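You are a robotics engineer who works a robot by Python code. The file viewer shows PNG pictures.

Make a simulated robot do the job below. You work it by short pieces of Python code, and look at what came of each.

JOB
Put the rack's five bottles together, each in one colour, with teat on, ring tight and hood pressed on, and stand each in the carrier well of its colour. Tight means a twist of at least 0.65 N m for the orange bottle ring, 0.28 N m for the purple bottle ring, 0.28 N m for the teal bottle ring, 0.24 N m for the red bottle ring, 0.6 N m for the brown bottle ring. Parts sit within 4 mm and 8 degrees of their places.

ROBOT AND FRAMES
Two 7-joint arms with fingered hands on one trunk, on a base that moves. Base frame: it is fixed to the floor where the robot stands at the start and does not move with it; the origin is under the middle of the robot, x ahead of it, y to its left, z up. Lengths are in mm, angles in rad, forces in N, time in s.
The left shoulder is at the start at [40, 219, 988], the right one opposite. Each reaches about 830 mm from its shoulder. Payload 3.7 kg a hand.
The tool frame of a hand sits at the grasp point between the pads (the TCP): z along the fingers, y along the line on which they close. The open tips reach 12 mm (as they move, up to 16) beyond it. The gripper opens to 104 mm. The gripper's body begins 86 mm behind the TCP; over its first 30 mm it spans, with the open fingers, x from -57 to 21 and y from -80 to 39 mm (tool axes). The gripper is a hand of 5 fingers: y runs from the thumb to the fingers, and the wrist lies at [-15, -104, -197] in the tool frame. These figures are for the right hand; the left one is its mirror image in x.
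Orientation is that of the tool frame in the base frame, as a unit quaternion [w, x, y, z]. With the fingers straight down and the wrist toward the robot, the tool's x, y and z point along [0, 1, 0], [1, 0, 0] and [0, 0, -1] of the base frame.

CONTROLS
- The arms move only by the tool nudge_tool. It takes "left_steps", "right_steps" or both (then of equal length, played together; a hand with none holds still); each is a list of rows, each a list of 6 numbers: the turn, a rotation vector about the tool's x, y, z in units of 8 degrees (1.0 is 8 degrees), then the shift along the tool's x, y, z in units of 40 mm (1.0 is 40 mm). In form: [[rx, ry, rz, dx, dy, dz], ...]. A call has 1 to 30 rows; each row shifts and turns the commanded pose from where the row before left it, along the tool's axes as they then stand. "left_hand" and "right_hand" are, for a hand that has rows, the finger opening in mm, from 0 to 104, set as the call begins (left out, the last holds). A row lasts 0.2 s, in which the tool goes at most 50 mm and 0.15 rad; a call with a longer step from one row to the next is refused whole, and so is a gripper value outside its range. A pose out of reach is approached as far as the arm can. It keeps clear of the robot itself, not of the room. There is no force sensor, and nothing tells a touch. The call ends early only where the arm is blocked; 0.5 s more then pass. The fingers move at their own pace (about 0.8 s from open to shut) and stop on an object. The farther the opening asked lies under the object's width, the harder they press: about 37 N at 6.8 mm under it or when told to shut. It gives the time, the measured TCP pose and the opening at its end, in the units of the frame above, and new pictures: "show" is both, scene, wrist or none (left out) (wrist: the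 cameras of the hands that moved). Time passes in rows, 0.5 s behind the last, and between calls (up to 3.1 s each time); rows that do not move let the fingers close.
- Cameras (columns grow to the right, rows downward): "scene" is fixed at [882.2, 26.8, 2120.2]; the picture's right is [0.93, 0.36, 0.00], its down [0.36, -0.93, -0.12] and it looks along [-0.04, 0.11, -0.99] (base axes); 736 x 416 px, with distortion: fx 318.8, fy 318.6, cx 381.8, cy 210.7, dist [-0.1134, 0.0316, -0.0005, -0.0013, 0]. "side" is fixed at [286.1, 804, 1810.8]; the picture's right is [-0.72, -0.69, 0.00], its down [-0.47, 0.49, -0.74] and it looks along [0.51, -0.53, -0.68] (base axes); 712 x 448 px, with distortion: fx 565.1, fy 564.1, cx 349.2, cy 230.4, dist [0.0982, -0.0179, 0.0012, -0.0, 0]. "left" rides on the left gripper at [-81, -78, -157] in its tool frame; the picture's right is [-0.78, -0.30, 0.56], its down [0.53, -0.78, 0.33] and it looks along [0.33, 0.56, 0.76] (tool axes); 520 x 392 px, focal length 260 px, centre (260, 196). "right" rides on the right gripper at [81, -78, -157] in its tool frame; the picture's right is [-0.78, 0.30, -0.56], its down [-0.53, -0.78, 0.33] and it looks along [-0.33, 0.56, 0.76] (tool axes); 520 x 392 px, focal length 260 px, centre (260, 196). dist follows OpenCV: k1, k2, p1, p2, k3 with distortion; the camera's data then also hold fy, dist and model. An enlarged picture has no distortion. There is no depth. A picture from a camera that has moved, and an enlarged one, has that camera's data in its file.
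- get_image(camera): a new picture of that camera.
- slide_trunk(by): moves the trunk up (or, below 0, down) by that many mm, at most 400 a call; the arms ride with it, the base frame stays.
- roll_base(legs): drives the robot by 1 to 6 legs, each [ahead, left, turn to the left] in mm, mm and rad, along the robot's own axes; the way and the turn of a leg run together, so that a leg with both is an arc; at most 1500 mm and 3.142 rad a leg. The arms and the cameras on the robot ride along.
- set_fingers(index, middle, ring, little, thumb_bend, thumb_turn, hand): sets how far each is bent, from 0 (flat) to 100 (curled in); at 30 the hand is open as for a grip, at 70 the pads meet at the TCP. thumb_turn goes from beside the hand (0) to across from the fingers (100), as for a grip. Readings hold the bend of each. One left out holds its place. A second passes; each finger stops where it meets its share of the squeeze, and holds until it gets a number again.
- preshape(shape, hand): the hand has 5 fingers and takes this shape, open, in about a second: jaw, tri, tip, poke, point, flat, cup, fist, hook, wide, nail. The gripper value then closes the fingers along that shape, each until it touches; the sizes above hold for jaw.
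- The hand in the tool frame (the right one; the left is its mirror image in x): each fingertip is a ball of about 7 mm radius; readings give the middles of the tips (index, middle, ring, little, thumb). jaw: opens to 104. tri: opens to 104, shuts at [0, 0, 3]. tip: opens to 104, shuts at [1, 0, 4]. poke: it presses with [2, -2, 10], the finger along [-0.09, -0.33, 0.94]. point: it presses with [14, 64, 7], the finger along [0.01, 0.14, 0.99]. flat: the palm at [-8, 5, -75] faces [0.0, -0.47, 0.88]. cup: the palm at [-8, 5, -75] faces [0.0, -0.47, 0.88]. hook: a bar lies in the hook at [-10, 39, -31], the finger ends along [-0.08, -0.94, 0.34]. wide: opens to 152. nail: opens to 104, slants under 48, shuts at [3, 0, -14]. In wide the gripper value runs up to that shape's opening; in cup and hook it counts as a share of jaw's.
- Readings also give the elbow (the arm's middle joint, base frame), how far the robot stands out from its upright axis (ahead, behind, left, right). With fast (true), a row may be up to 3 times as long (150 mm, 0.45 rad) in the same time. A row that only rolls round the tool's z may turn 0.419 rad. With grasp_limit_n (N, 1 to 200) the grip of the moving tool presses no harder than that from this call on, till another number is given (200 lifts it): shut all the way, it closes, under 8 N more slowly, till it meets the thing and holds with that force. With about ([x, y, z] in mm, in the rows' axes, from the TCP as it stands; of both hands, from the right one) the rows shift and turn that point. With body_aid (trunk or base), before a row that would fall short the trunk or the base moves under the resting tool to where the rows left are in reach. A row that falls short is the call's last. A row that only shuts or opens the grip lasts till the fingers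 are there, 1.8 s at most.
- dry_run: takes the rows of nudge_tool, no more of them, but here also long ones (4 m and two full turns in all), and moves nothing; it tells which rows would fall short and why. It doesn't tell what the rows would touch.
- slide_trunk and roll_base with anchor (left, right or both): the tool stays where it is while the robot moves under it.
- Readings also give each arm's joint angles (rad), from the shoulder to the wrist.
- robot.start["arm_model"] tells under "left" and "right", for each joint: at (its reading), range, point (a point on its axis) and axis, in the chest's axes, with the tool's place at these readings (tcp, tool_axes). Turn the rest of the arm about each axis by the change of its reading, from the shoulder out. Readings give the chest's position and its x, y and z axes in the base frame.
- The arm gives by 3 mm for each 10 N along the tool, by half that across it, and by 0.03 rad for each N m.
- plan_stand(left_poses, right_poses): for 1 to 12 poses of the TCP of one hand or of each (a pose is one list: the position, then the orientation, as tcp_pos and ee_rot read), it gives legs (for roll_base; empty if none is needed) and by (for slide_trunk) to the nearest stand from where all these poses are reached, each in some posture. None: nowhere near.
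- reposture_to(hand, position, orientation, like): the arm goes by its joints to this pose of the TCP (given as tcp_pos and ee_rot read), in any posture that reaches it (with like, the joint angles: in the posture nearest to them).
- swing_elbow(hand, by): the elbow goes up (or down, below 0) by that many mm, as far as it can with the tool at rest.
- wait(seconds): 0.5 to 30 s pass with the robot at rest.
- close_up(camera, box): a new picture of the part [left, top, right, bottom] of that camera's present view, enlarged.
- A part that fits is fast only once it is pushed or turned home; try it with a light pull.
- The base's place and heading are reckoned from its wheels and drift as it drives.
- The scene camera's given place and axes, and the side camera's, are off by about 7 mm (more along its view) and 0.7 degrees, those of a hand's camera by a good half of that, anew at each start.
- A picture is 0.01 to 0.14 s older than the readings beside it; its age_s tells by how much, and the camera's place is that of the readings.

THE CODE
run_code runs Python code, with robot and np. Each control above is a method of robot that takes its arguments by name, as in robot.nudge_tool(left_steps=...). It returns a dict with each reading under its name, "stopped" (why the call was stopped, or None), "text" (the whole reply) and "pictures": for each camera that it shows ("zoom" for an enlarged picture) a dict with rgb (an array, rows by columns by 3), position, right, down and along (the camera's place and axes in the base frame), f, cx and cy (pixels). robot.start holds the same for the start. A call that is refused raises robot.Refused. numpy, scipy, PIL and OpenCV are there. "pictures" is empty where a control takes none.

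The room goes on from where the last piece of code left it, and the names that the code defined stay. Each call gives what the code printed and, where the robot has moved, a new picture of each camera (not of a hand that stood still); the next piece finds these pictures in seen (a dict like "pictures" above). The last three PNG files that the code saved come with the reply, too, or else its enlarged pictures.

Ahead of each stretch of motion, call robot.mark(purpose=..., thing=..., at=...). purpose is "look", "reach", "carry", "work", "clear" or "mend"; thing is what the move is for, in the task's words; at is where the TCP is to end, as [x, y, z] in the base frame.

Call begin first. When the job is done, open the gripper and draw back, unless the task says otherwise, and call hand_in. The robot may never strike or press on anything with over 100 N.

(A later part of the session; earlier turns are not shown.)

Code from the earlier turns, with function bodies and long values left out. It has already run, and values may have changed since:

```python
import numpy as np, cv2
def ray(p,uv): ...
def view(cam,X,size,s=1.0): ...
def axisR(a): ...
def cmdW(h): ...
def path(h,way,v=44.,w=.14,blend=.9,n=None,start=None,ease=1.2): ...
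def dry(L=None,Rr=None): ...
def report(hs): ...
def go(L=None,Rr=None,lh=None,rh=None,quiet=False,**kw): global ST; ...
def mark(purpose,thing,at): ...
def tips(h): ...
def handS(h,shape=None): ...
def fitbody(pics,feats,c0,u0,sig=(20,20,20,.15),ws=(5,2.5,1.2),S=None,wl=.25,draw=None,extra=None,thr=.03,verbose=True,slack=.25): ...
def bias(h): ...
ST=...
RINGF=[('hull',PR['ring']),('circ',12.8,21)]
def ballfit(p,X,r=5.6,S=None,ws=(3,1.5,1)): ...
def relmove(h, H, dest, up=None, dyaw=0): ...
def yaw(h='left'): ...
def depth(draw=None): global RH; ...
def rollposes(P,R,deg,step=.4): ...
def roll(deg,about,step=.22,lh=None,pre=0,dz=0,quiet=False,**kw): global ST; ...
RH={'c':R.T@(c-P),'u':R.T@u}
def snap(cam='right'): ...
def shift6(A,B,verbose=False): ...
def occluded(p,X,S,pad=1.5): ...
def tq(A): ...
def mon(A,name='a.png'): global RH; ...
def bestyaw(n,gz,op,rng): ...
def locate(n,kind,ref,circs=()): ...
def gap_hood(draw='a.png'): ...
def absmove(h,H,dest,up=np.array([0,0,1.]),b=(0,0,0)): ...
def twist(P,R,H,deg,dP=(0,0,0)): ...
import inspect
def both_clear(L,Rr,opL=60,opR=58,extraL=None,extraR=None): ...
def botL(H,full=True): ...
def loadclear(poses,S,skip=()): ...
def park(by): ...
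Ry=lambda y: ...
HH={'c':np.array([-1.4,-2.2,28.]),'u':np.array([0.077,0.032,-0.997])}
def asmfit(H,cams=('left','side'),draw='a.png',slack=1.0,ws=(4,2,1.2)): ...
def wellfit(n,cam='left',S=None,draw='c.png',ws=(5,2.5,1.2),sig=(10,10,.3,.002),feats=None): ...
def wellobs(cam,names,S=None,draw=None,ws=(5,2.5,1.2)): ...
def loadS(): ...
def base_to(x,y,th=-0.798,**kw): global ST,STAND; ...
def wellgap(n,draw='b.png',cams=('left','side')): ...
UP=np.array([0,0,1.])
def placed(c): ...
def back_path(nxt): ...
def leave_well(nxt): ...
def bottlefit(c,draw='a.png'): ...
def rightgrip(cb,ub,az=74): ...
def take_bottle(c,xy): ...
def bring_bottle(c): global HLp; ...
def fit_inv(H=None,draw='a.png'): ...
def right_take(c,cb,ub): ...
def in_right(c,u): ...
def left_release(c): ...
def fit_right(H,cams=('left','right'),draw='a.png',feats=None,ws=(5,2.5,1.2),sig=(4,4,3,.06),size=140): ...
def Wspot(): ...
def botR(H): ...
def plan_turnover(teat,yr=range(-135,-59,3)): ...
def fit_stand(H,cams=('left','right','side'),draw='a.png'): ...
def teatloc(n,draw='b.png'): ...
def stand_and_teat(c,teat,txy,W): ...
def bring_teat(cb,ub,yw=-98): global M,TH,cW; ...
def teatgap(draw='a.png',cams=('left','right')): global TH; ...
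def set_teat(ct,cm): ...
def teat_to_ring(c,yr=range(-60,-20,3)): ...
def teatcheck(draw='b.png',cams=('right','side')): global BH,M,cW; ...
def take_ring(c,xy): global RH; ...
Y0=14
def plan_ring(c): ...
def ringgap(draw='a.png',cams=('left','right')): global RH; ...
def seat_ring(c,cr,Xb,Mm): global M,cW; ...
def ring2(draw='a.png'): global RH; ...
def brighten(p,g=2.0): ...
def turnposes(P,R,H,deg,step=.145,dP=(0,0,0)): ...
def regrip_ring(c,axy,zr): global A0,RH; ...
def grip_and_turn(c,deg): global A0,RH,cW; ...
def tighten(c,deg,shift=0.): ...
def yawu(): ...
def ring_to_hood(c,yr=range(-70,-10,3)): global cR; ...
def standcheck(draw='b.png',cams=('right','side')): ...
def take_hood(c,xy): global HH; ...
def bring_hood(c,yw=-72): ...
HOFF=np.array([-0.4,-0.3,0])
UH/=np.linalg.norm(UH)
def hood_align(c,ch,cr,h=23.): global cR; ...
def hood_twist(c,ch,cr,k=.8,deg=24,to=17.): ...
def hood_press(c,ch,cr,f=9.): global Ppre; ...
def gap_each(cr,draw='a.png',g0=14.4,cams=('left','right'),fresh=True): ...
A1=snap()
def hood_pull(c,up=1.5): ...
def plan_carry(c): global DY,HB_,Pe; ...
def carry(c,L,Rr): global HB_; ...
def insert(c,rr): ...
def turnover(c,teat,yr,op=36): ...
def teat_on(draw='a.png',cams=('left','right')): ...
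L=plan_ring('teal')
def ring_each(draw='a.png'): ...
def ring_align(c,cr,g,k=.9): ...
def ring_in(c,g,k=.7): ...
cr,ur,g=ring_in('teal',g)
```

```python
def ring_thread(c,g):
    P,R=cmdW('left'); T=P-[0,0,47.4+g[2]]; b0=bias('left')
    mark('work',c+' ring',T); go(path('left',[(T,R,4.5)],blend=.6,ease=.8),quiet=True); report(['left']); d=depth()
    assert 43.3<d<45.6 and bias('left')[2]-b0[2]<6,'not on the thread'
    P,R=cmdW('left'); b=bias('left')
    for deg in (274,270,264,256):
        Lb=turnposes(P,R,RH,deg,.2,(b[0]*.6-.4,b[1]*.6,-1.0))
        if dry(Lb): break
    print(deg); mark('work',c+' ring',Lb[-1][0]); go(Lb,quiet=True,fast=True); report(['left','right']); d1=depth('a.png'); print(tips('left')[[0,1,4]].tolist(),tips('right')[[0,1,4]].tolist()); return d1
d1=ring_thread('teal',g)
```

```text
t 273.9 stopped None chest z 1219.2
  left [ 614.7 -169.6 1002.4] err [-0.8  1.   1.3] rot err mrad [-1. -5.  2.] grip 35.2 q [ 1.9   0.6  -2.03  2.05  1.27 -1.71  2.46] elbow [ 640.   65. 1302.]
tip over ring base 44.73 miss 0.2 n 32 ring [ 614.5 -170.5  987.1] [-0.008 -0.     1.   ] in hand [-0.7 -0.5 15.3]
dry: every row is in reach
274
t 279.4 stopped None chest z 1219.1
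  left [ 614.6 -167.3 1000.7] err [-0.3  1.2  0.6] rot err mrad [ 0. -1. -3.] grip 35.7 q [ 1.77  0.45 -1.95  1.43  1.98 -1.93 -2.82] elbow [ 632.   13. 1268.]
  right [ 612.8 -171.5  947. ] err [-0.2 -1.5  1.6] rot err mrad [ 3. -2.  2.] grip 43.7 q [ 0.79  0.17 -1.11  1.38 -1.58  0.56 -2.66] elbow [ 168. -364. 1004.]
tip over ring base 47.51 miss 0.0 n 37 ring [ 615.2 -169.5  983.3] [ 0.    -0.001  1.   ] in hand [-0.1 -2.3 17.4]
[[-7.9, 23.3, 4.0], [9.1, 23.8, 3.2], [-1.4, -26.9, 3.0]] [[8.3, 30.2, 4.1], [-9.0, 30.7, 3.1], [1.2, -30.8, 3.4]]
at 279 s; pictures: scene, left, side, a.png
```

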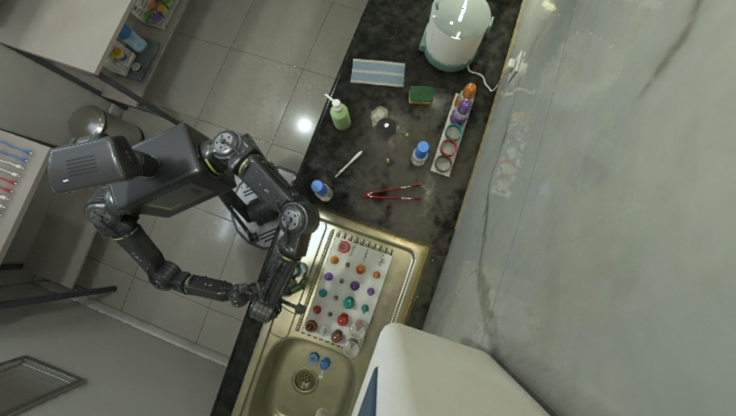

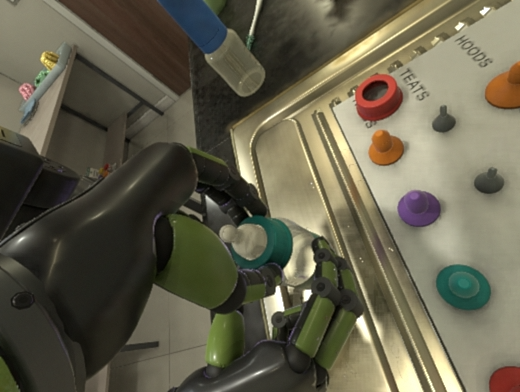

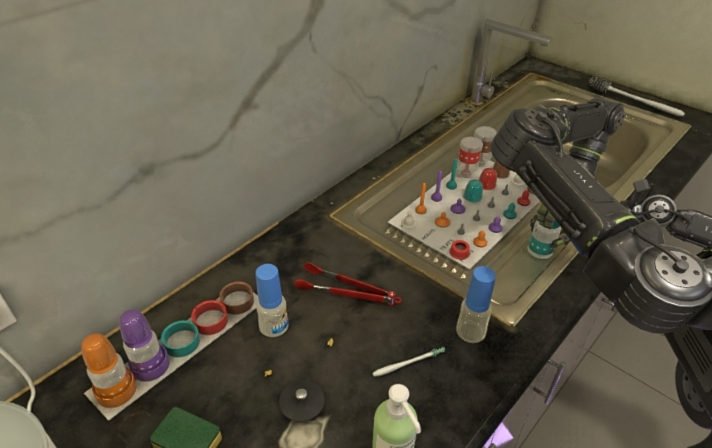

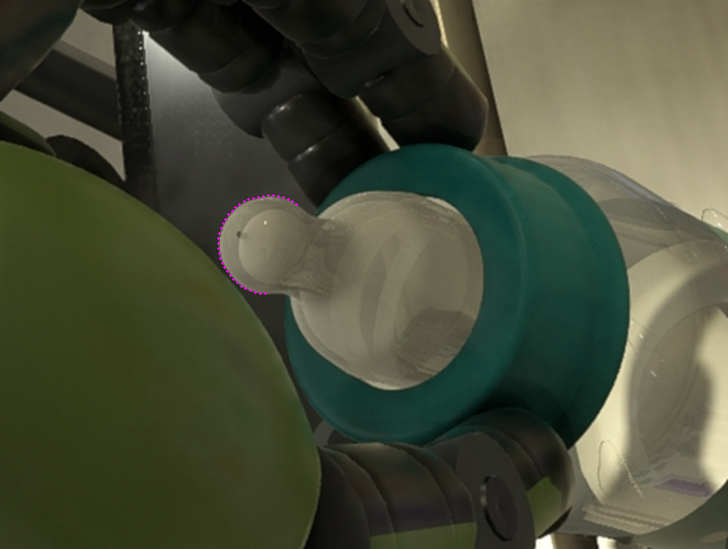

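```python
exec(inspect.getsource(regrip_ring).replace("np.array([-0.3,-1.2,15.0])","np.array([1.0,-1.2,14.5])").replace("axy+[0,1.0]","axy+[0,0.]").replace("np.array([0,1.0])*x","np.array([0,0.])*x"))
exec(inspect.getsource(grip_and_turn).replace("want=np.array([-0.3,-1.2,15.0]); T=P+R@(RH['c']-want)","want=np.array([1.0,-1.2,14.5]); T=P+R@(RH['c']-want)*.6"))
regrip_ring('teal',np.array([615.,-169.8]),983.5)
grip_and_turn('teal',150)
```

```text
left 16 rows; clear (3.2, 'work', 15) over top 82 arm 115.0 ik err 0.001 margin 0.07 q [ 1.99  0.54 -2.15  2.03  1.32 -1.6   2.47] elbow [ 634.   53. 1323.]
between hands min 10 at 9 [14, 13, 13, 12, 14, 18, 22, 20, 19, 10, 10, 10]
dry: every row is in reach
t 284.2 stopped None chest z 1218.6
  left [ 616.  -168.9  999. ] err [-0.4  1.6  1. ] rot err mrad [-1. -2. -9.] grip 58.5 q [ 1.86  0.62 -1.99  2.06  1.24 -1.74  2.43] elbow [ 645.   69. 1288.]
fit [ 612.9 -169.3  984. ] axis [-0.003, -0.001, 1.0] sd [0.3 0.3 0.4] [0.5 0.4] feat(pic,j,n,good,bias) [(0, 0, 101, 96, 0.03), (0, 1, 33, 30, -0.0)]
in hand [ 0.4 -3.1 15. ] [-0.002 -0.002 -1.   ]
t 286.1 stopped None chest z 1218.6
  left [ 614.8 -170.6  999.7] err [-0.6  0.5  2. ] rot err mrad [-2.  1. -9.] grip 29.8 q [ 1.86  0.61 -1.99  2.05  1.25 -1.74  2.44] elbow [ 644.   65. 1288.]
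  right [ 612.6 -171.4  947. ] err [-0.4 -1.4  1.6] rot err mrad [ 1. -4.  4.] grip 40.2 q [ 0.79  0.17 -1.11  1.37 -1.58  0.56 -2.66] elbow [ 168. -364. 1004.]
fit [ 612.7 -169.6  984.6] axis [-0.003, -0.004, 1.0] sd [0.3 0.4 0.5] [0.5 0.5] feat(pic,j,n,good,bias) [(0, 0, 82, 81, -0.02), (0, 1, 34, 30, 0.03)]
in hand [ 1.5 -1.7 15.1] [-0.004 -0.005 -1.   ]
[[-8.7, 21.6, 4.4], [8.6, 23.6, 4.0], [-0.4, -27.3, 3.8]] [[8.3, 30.2, 4.1], [-9.4, 31.1, 4.3], [1.2, -30.8, 3.4]]
dry: every row is in reach
t 289.6 stopped None chest z 1219.5
  left [ 609.2 -170.2  998.1] err [-0.9 -0.4  2.2] rot err mrad [-8.  1. -4.] grip 24.4 q [ 1.76  1.   -1.9   1.74  2.22 -1.01 -1.09] elbow [ 655.  182. 1249.]
  right [ 612.4 -171.4  946.3] err [-0.6 -1.4  0.9] rot err mrad [ 3. -2.  2.] grip 39.3 q [ 0.79  0.17 -1.11  1.38 -1.58  0.56 -2.67] elbow [ 163. -362. 1006.]
tip over ring base 49.47 miss 0.1 n 37 ring [ 612.8 -167.   983.1] [-0.003  0.001  1.   ] in hand [ 0.1 -5.  14.9]
twist 0.03 right gives [ 0.3 -0.1 -0.9] [-0.2  0.7 -0.1] ring [ 612.5 -167.8  981.6] [-0.008 -0.013  1.   ] in hand [ 0.5 -4.2 16.4]
  L [[-8.2, 21.0, 4.4], [11.1, 22.6, 4.0], [0.1, -27.3, 2.9]] R [[8.3, 30.2, 4.1], [-9.4, 31.1, 4.3], [1.2, -30.8, 3.4]]
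at 290 s; pictures: scene, right, left, side, a.png
```

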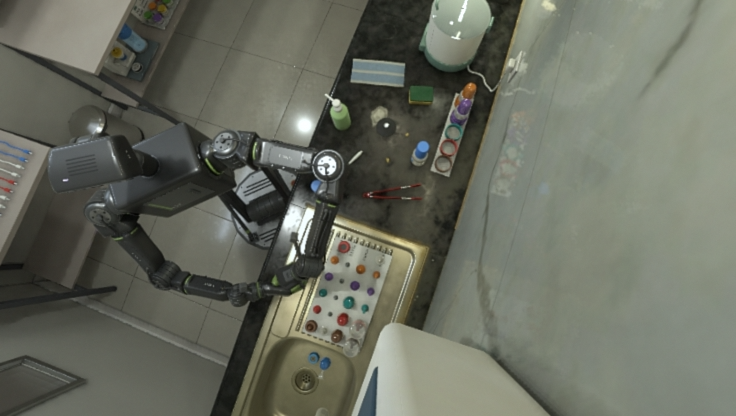

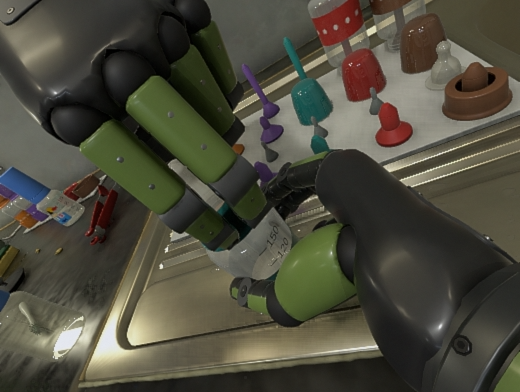

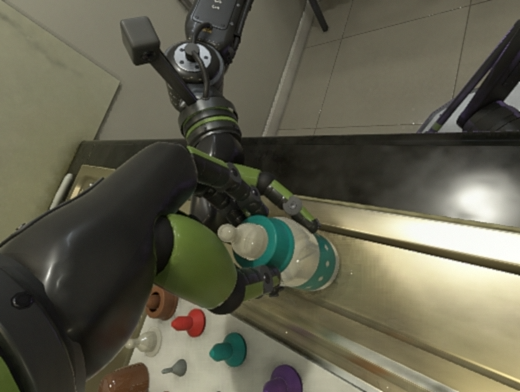

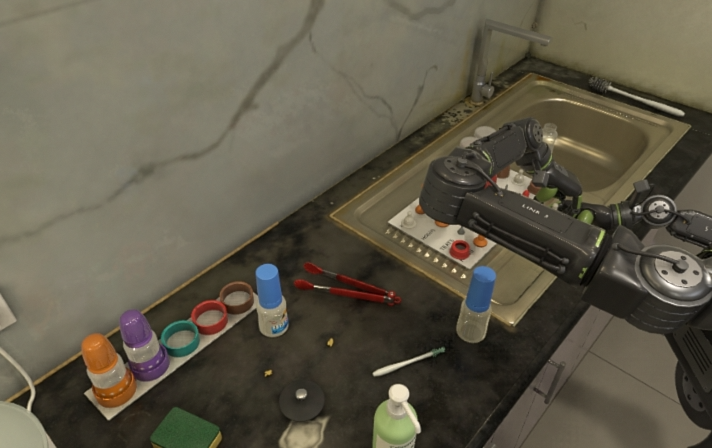

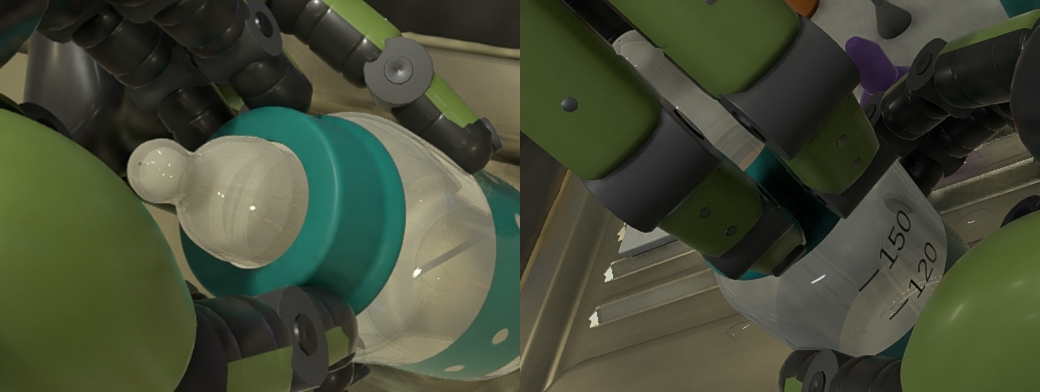

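```python
x=tighten('teal',26)
```

```text
t 290.9 stopped None chest z 1216.7
  left [ 608.2 -168.6  999.4] err [-1.1 -0.5  3.5] rot err mrad [-6.  2.  7.] grip 24.5 q [ 1.71  0.87 -1.85  1.56  2.32 -1.3  -1.51] elbow [ 660.  144. 1246.]
  right [ 612.  -169.   945.2] err [-1.   1.  -0.2] rot err mrad [ 2. -3.  1.] grip 38.9 q [ 0.79  0.17 -1.11  1.39 -1.59  0.55 -2.65] elbow [ 165. -362. 1001.]
twist 0.10 right gives [ 0.2 -1.7 -2.9] [-0.   1.8 -0.3] ring [ 612.6 -167.2  980.9] [0.008 0.013 1.   ] in hand [-0.1 -4.7 18.4]
  L [[-6.1, 21.2, 4.5], [10.1, 19.6, 3.5], [-7.1, -27.0, 3.4]] R [[9.5, 30.4, 4.2], [-9.3, 29.6, 3.6], [1.2, -30.8, 3.4]]
at 291 s; pictures: scene, left, side, a.png
```

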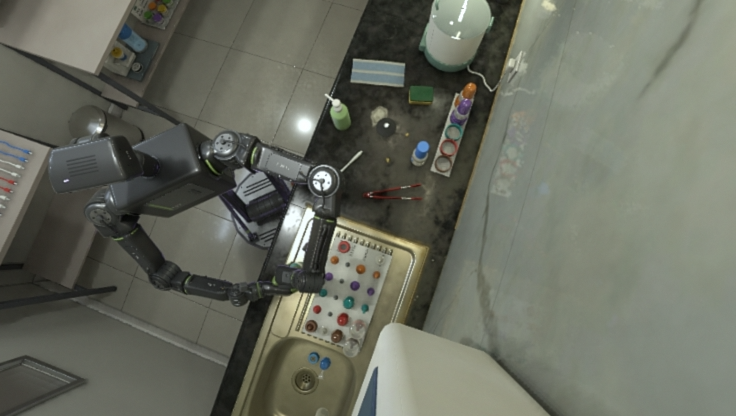

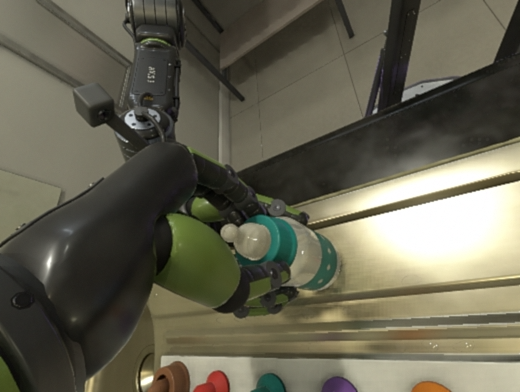

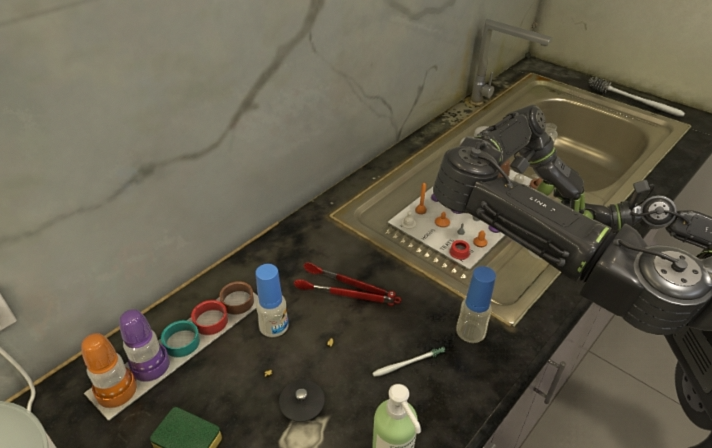

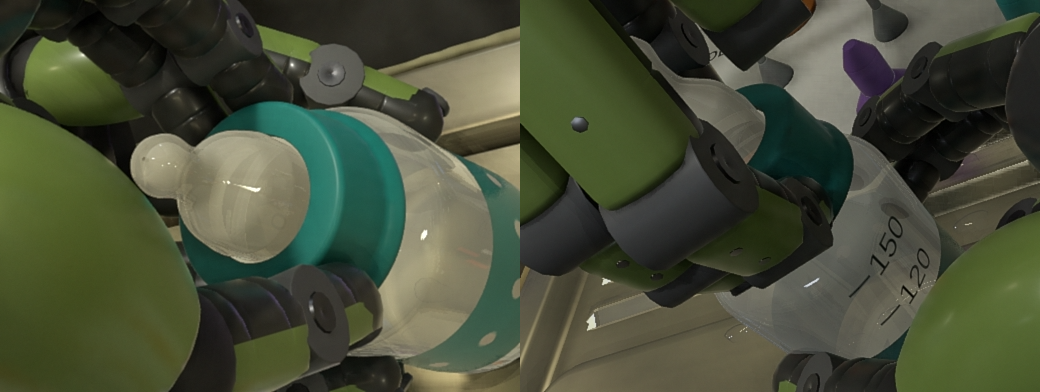

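```python
x=tighten('teal',14,.5)
```

```text
t 291.8 stopped None chest z 1216.8
  left [ 610.9 -167.7  999. ] err [ 1.7 -0.2  3.1] rot err mrad [-6.  5. 14.] grip 24.5 q [ 1.7   0.79 -1.84  1.48  2.34 -1.45 -1.71] elbow [ 658.  116. 1244.]
  right [ 612.3 -168.9  944.9] err [-0.7  1.1 -0.5] rot err mrad [ 4. -6. -8.] grip 38.6 q [ 0.79  0.17 -1.12  1.39 -1.6   0.54 -2.64] elbow [ 165. -362. 1001.]
twist 0.30 right gives [-1.1 -3.3 -9.1] [ 0.4  2.  -0.6] ring [ 613.  -166.9  980.6] [0.001 0.001 1.   ] in hand [-0.7 -2.3 18.4]
  L [[-5.8, 21.2, 3.5], [10.1, 19.6, 3.5], [-5.8, -27.0, 3.1]] R [[7.1, 30.1, 4.1], [-9.3, 29.6, 3.6], [2.5, -32.2, 2.5]]
at 292 s; pictures: scene, left, side, a.png
```

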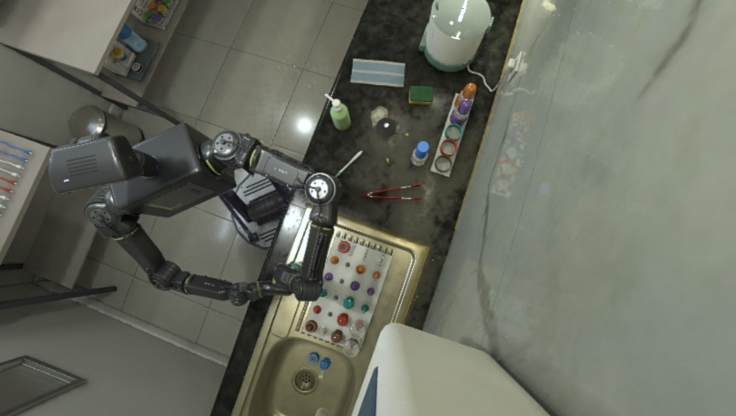

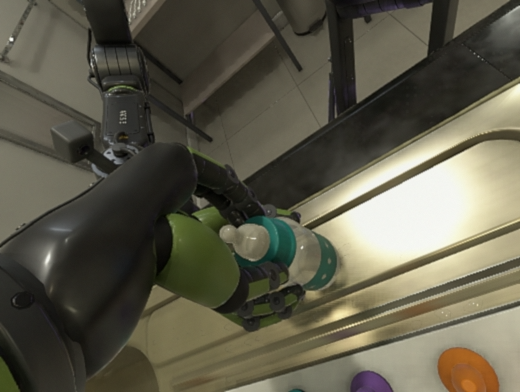

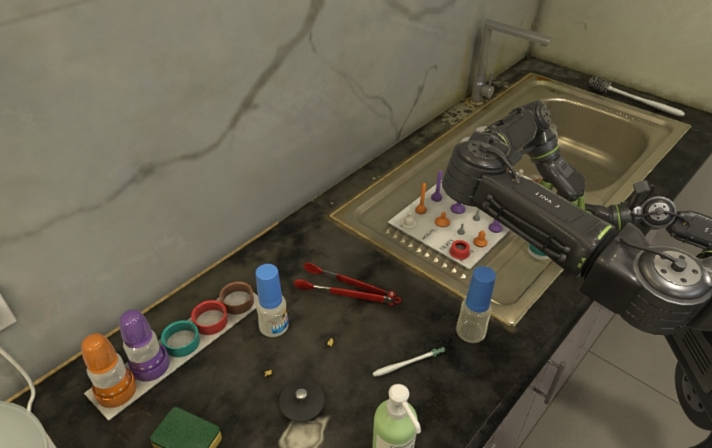

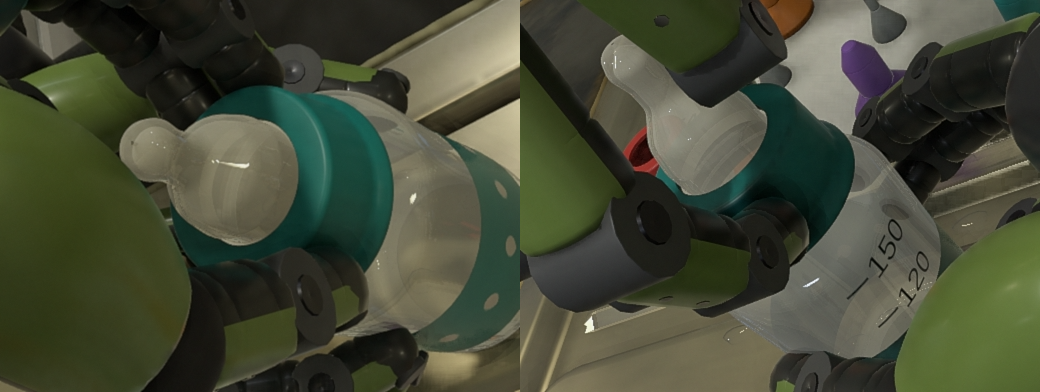

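```python
x=tighten('teal',9,0)
```

```text
t 292.5 stopped None chest z 1216.8
  left [ 611.2 -167.9  997.5] err [ 2.1 -0.8  1.6] rot err mrad [-8.  6. 27.] grip 24.9 q [ 1.69  0.75 -1.83  1.44  2.32 -1.54 -1.82] elbow [ 656.   99. 1240.]
  right [ 612.5 -170.2  946.1] err [-0.5 -0.2  0.7] rot err mrad [ -1.  -7. -17.] grip 38.5 q [ 0.79  0.17 -1.12  1.4  -1.62  0.53 -2.62] elbow [ 165. -359. 1001.]
twist 0.66 right gives [ -0.3  -5.3 -19.9] [ 1.4  1.2 -0.9] ring [ 613.  -168.4  981. ] [0.003 0.002 1.   ] in hand [ 0.3 -2.  16.5]
  L [[-5.8, 21.2, 3.5], [10.5, 21.0, 3.2], [-5.0, -26.5, 3.4]] R [[8.2, 29.0, 2.7], [-9.3, 29.6, 3.6], [2.5, -32.2, 2.5]]
at 293 s; pictures: scene, left, side, a.png
```

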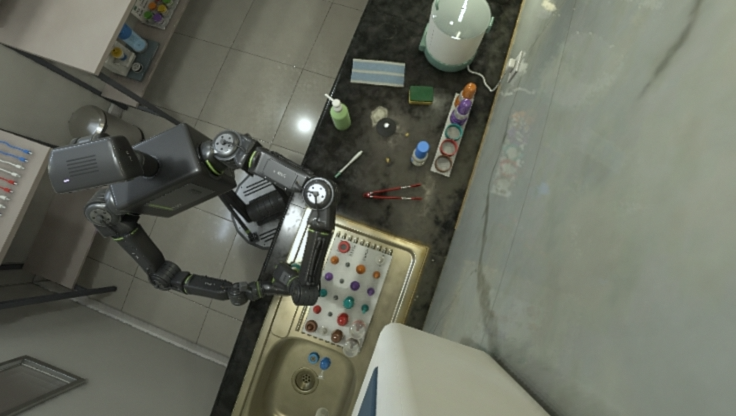

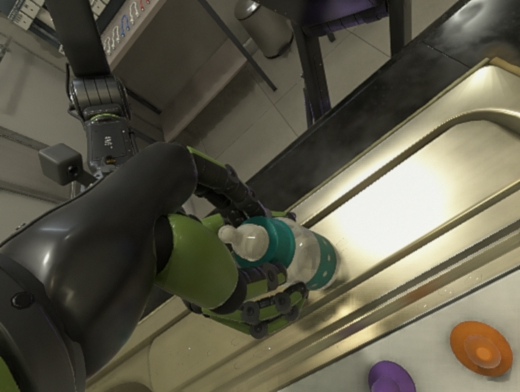

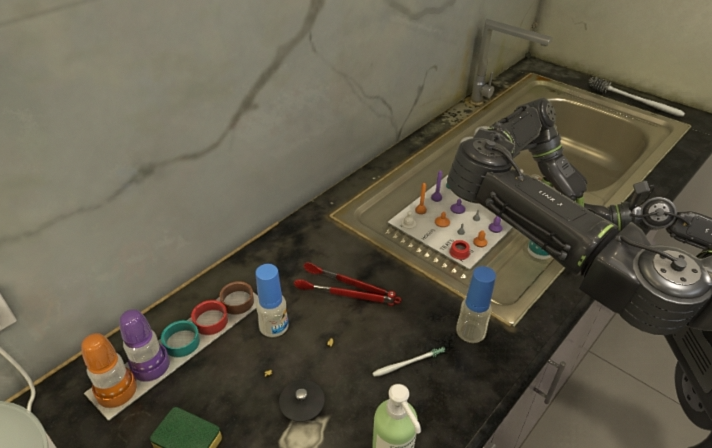

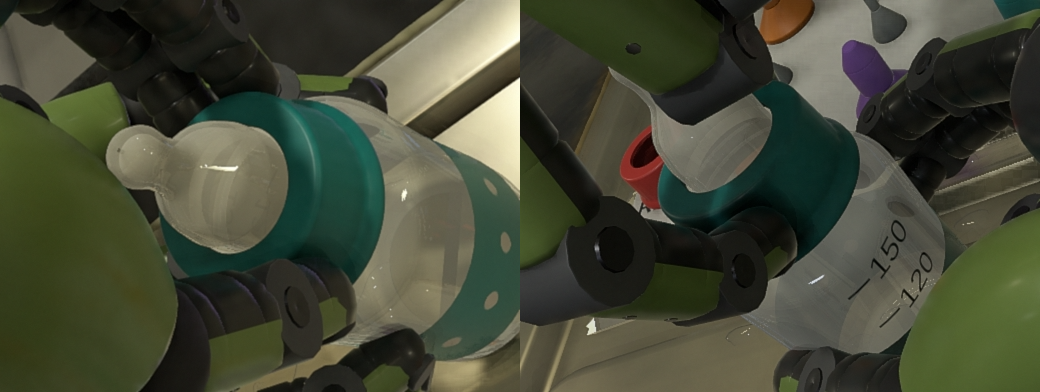

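```python
hxy=ring_to_hood('teal'); cR=np.array([613.5,-168.8,980.8])
take_hood('teal',hxy); assert 33<ST['left_grip_width']<42
bring_hood('teal'); ch,uh,cr=gap_hood()
```

```text
hood_teal yaw -28 clear 8.4
left 21 rows; clear (10.6, 'work', 2) over top 74 arm 119.4 ik err 0.000 margin 0.13 q [ 2.01  0.66 -2.44  1.4   1.37 -0.72  1.21] elbow [ 646.   92. 1312.]
between hands min 58 at 3 [61, 62, 60, 58, 60, 65, 68, 73, 80, 90, 102, 114]
dry: every row is in reach
t 299.6 stopped None chest z 1220.7
  left [ 828.7 -216.7  990.9] err [-0.9  0.6  0.9] rot err mrad [ 1.  5. -2.] grip 55.2 q [ 1.87  0.77 -2.15  1.42  1.24 -0.88  1.14] elbow [ 651.  119. 1278.]
[[9.5, 29.9, 4.1], [-9.3, 30.8, 4.5], [0.2, -31.3, 3.2]]
Hteal [ 830.5 -218.   927. ] vs map [ 0.9 -0.7] good 0.93
left 6 rows; clear (6.6, 'bottle_red', 2) over top 13 arm 98.0 ik err 0.001 margin 0.39 q [ 1.74  0.73 -2.18  1.36  1.13 -0.78  1.25] elbow [ 661.   97. 1250.]
t 301.1 stopped None chest z 1218.2
  left [ 829.8 -217.9  930. ] err [-1.2  0.5  0.1] rot err mrad [ 1.  5. -4.] grip 55.2 q [ 1.71  0.76 -2.11  1.36  1.12 -0.81  1.21] elbow [ 660.  109. 1245.]
302.8 35.9 [[-9.5, 25.1, 4.6], [8.0, 24.8, 4.2], [0.4, -26.9, 3.9]]
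fit [ 831.2 -217.1  903.9] axis [-0.008, 0.004, 1.0] sd [0.3 0.3 0.5] [0.5 0.9] feat(pic,j,n,good,bias) [(0, 0, 102, 86, 0.02)]
in hand [ 1.6  1.2 26.5] [-0.002 -0.014 -1.   ]
left 11 rows; clear (7.4, 'work', 10) over top 106 arm 132.3 ik err 0.000 margin 0.33 q [ 2.04  1.09 -2.07  2.18  1.29 -0.88  0.74] elbow [ 646.  218. 1282.]
between hands min 43 at 14 [116, 122, 129, 122, 112, 103, 95, 90, 82, 78, 76, 67]
hood clear [-3, 4, 8, 28, 53, 80, 80, 47, 19, 15, 14, 5, 3, 3, 2]
dry: every row is in reach
t 306.3 stopped None chest z 1218.6
  left [ 612.1 -168.6 1035.5] err [ 0.3 -0.1  1.2] rot err mrad [-0.  2.  2.] grip 35.0 q [ 2.02  1.1  -2.05  2.18  1.29 -0.89  0.74] elbow [ 641.  226. 1284.]
fit [ 611.7 -167.6 1006.7] axis [0.014, 0.014, 1.0] sd [0.4 0.5 0.4] [0.4 0.5] feat(pic,j,n,good,bias) [(0, 0, 96, 77, 0.06), (1, 0, 104, 77, 0.03)]
fit [ 612.7 -170.2  980.2] axis [0.004, -0.0, 1.0] sd [0.5 0.5 0.7] [0.5 0.5] feat(pic,j,n,good,bias) [(0, 0, 61, 60, 0.01), (1, 0, 66, 58, -0.01)]
hood - ring [-1.   2.7 26.5] in hand [ 0.1 -0.7 28.8]
at 306 s; pictures: scene, right, left, side, a.png, b.png
```

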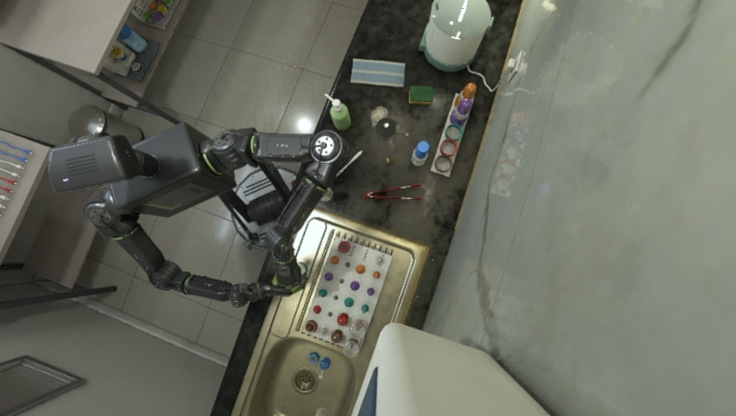

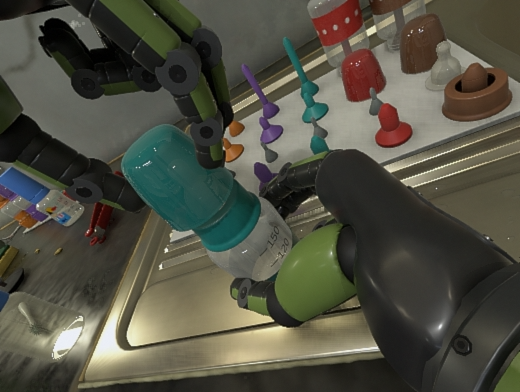

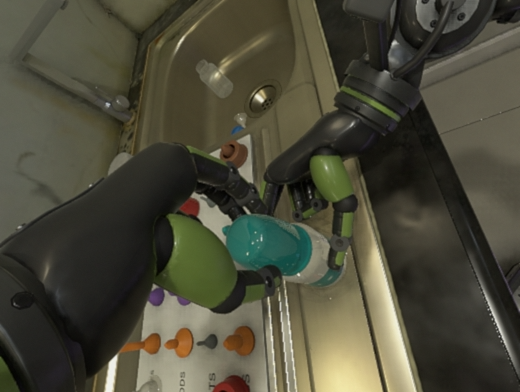

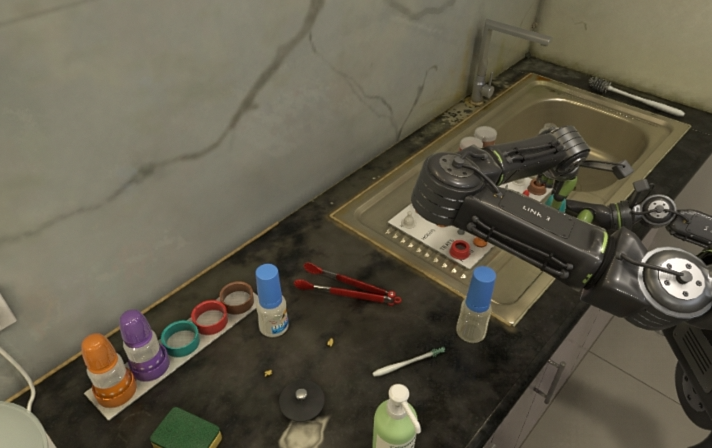

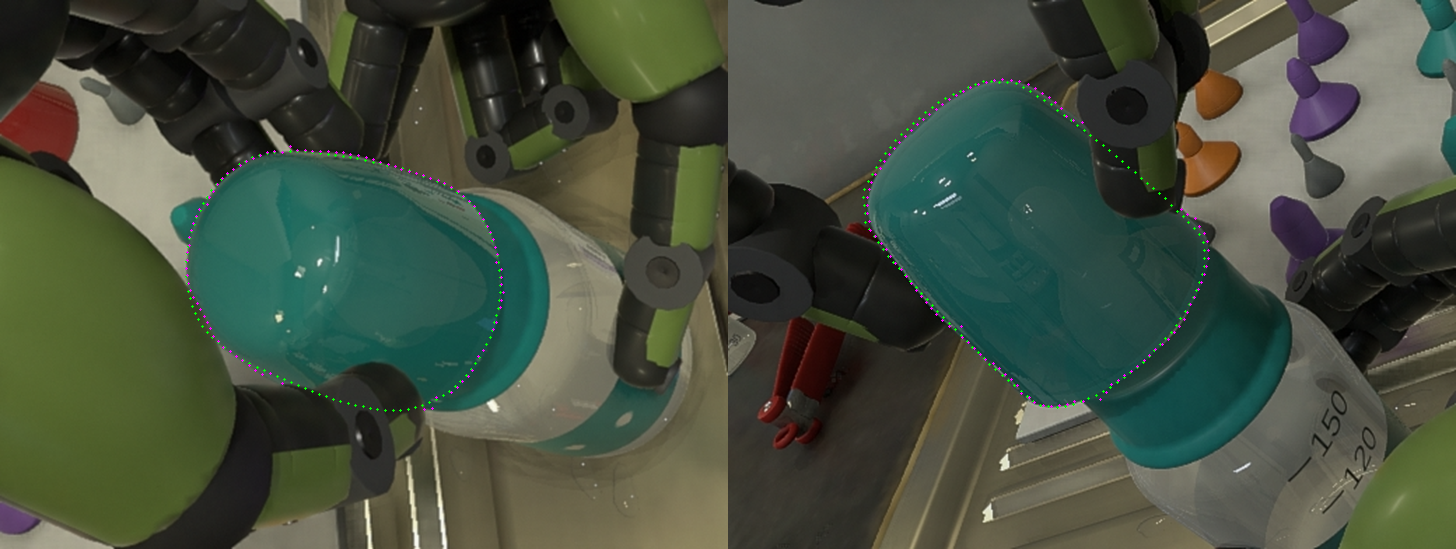

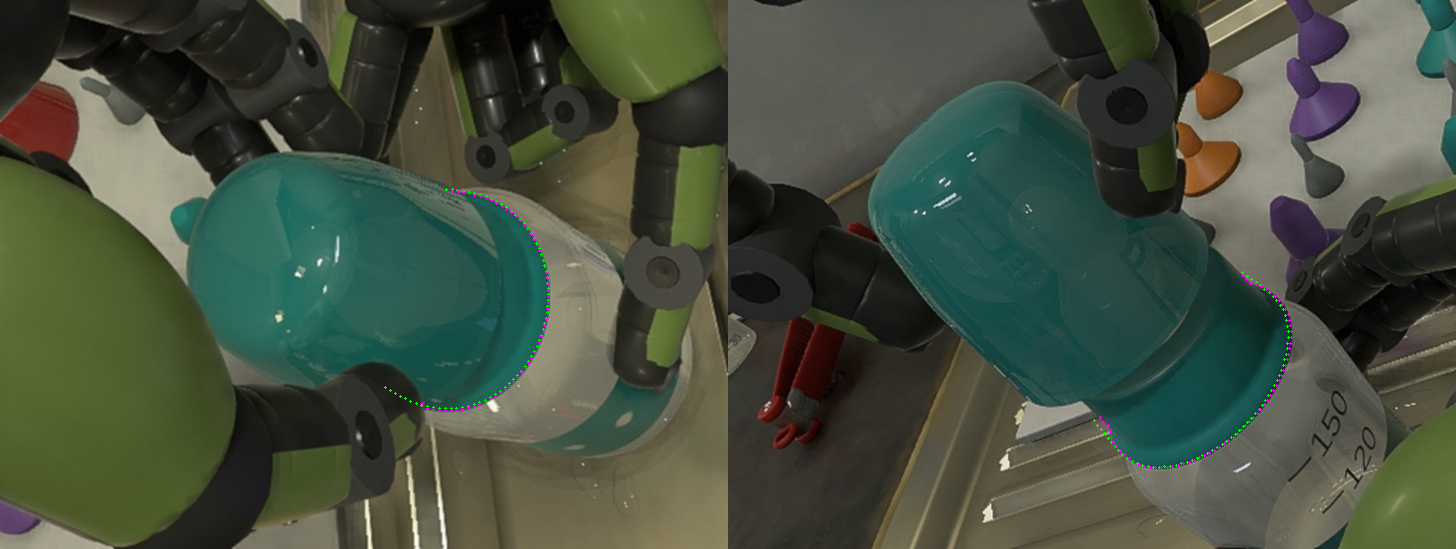

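```python
def hood_align(c,ch,cr,h=23.,k=.8):
    global cR
    cR=cr.copy(); d=cr+HOFF-ch; P1,R1=relmove('left',HH,np.r_[ch[:2]+d[:2]*k,cr[2]+h],UH)
    mark('carry',c+' hood',P1); go(path('left',[(P1,R1,3.5)],w=.02)); return gap_hood()
ch,uh,cr=hood_align('teal',ch,cr); assert np.linalg.norm((ch-cr-HOFF)[:2])<2.2
ch,uh,cr=hood_twist('teal',ch,cr)
```

```text
t 307.0 stopped None chest z 1218.6
  left [ 610.9 -169.7 1031.6] err [-1.4  1.4  0.7] rot err mrad [-4.  1.  2.] grip 35.0 q [ 2.01  1.09 -2.05  2.18  1.27 -0.88  0.74] elbow [ 640.  218. 1279.]
fit [ 612.2 -169.2 1002.6] axis [0.017, 0.016, 1.0] sd [0.5 0.5 0.4] [0.4 0.5] feat(pic,j,n,good,bias) [(0, 0, 90, 70, 0.13), (1, 0, 104, 88, 0.03)]
fit [ 612.6 -169.9  980.2] axis [0.006, 0.0, 1.0] sd [0.5 0.5 0.7] [0.5 0.5] feat(pic,j,n,good,bias) [(0, 0, 58, 56, 0.03), (1, 0, 66, 59, -0.0)]
hood - ring [-0.5  0.7 22.4] in hand [ 1.5  0.4 29. ]
t 308.8 stopped None chest z 1219.0
  left [ 612.7 -170.  1027. ] err [0.5 1.3 1.6] rot err mrad [-2.  6. -6.] grip 35.0 q [ 1.96  1.1  -2.03  2.03  1.7  -0.78 -0.02] elbow [ 643.  219. 1273.]
  right [ 613.7 -169.7  946.9] err [0.7 0.3 1.5] rot err mrad [0. 2. 3.] grip 41.4 q [ 0.79  0.17 -1.11  1.37 -1.57  0.56 -2.67] elbow [ 166. -360. 1002.]
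fit [ 612.6 -171.4  997. ] axis [0.015, 0.027, 1.0] sd [0.5 0.5 0.4] [0.5 0.5] feat(pic,j,n,good,bias) [(0, 0, 95, 66, 0.02), (1, 0, 92, 78, -0.02)]
fit [ 612.6 -170.   980.2] axis [0.005, -0.001, 1.0] sd [0.5 0.5 0.7] [0.5 0.5] feat(pic,j,n,good,bias) [(0, 0, 54, 53, 0.04), (1, 0, 66, 60, 0.03)]
hood - ring [ 0.  -1.4 16.8] in hand [ 0.3  1.9 30. ]
at 309 s; pictures: scene, left, side, a.png, b.png
```

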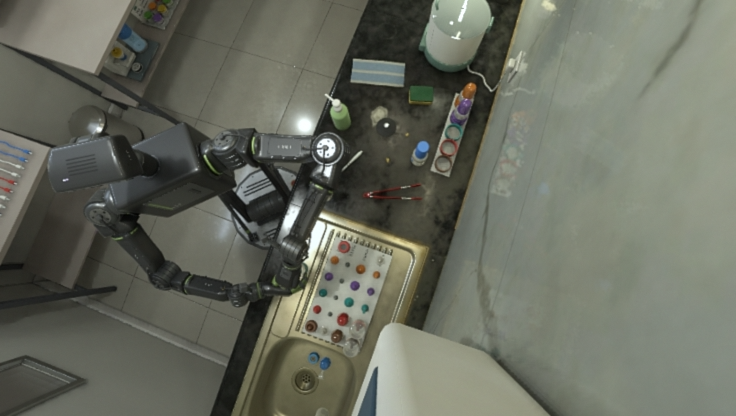

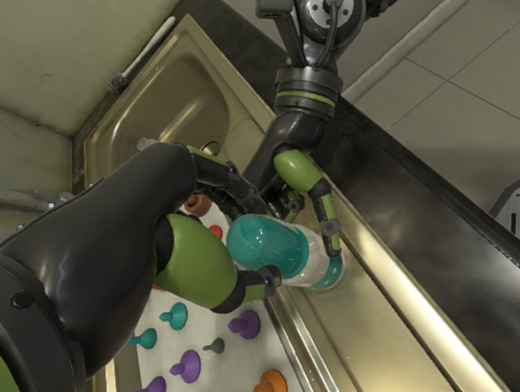

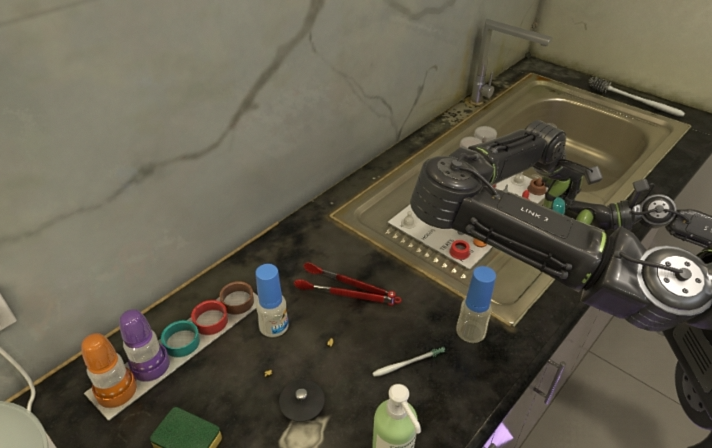

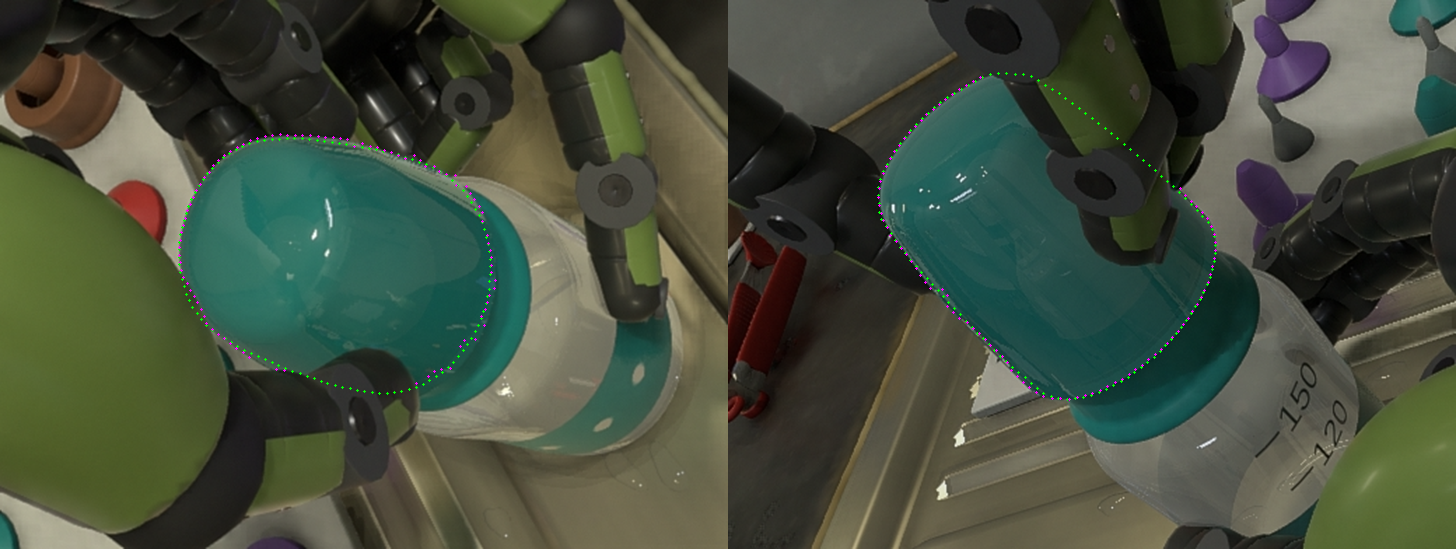

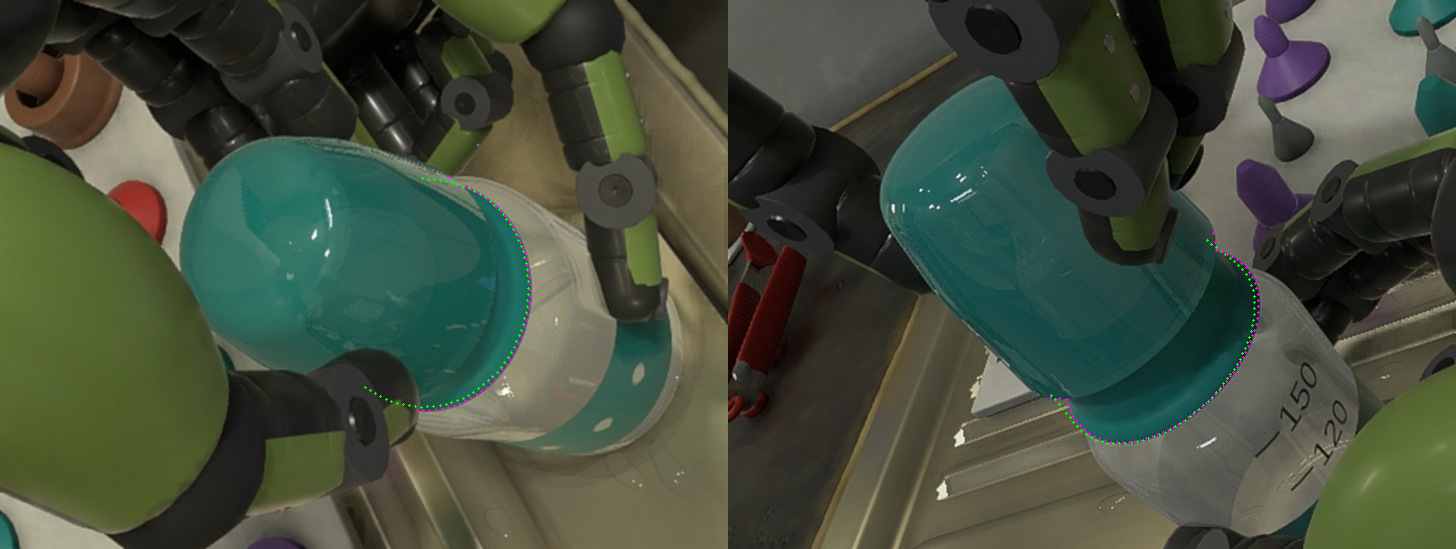

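```python
def press_and_pull(c,ch,cr):
    global A1
    A1=snap(); z0=HH['c'][2]; b0=bias('left')[2]
    ch,uh,cr=hood_press(c,ch,cr,12.5); gp=gap_each(cr,'c.png'); slip=z0-HH['c'][2]; print('slip %.1f'%slip)
    assert (ch-cr)[2]<15.5
    r=hood_pull(c,2.0-min(2.5,max(0,slip-1.5))); print('pull about %.0f N'%((b0-bias('left')[2])/.3)); return r
ch,uh,cr=press_and_pull('teal',ch,cr)
```

```text
t 310.3 stopped None chest z 1220.3
  left [ 610.4 -171.7 1021.6] err [-1.8 -0.4 11. ] rot err mrad [-5. -8. -4.] grip 32.0 q [ 1.95  1.09 -2.03  2.03  1.67 -0.76 -0.  ] elbow [ 646.  220. 1273.]
  right [ 613.  -169.9  947. ] err [0.  0.1 1.6] rot err mrad [-2.  0.  3.] grip 41.6 q [ 0.79  0.16 -1.1   1.36 -1.57  0.56 -2.68] elbow [ 167. -362. 1004.]
fit [ 611.9 -172.4  994. ] axis [0.007, 0.022, 1.0] sd [0.5 0.5 0.4] [0.5 0.5] feat(pic,j,n,good,bias) [(0, 0, 90, 64, -0.01), (1, 0, 90, 81, 0.03)]
fit [ 612. -171.  980.] axis [0.005, 0.0, 1.0] sd [0.5 0.5 0.7] [0.5 0.5] feat(pic,j,n,good,bias) [(0, 0, 51, 51, 0.04), (1, 0, 66, 61, 0.07)]
hood - ring [-0.1 -1.4 14. ] in hand [ 1.4  0.9 27.6]
left gap if coaxial 15.81 sideways 0.95
right gap if coaxial 14.41 sideways 0.09
joint [-0.61 -0.8  15.25]
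slip 2.4
t 311.4 stopped None chest z 1220.2
  left [ 611.  -170.7 1021.6] err [-1.2  0.6 -2.6] rot err mrad [ 1.  2. -4.] grip 31.2 q [ 1.95  1.1  -2.02  2.03  1.68 -0.78 -0.01] elbow [ 644.  220. 1272.]
  right [ 613.7 -169.8  946.8] err [0.7 0.2 1.4] rot err mrad [3. 0. 1.] grip 41.6 q [ 0.79  0.17 -1.11  1.37 -1.58  0.56 -2.67] elbow [ 165. -360. 1004.]
fit [ 613.  -171.4  993.6] axis [0.018, 0.032, 0.999] sd [0.5 0.5 0.4] [0.5 0.5] feat(pic,j,n,good,bias) [(0, 0, 91, 67, 0.02), (1, 0, 90, 82, -0.03)]
fit [ 613.  -170.4  979.8] axis [0.004, 0.002, 1.0] sd [0.5 0.5 0.7] [0.5 0.5] feat(pic,j,n,good,bias) [(0, 0, 52, 51, 0.02), (1, 0, 65, 60, -0.01)]
hood - ring [ 0.  -1.  13.8] in hand [ 2.2  1.1 27.9]
left gap if coaxial 15.38 sideways 0.65
right gap if coaxial 14.17 sideways -0.01
joint [-0.44 -0.56 14.83]
right gives [ 0.28  0.42 -0.17 -0.03 -0.1  -0.04]
pull about 14 N
at 311 s; pictures: scene, left, side, a.png, b.png, c.png
```

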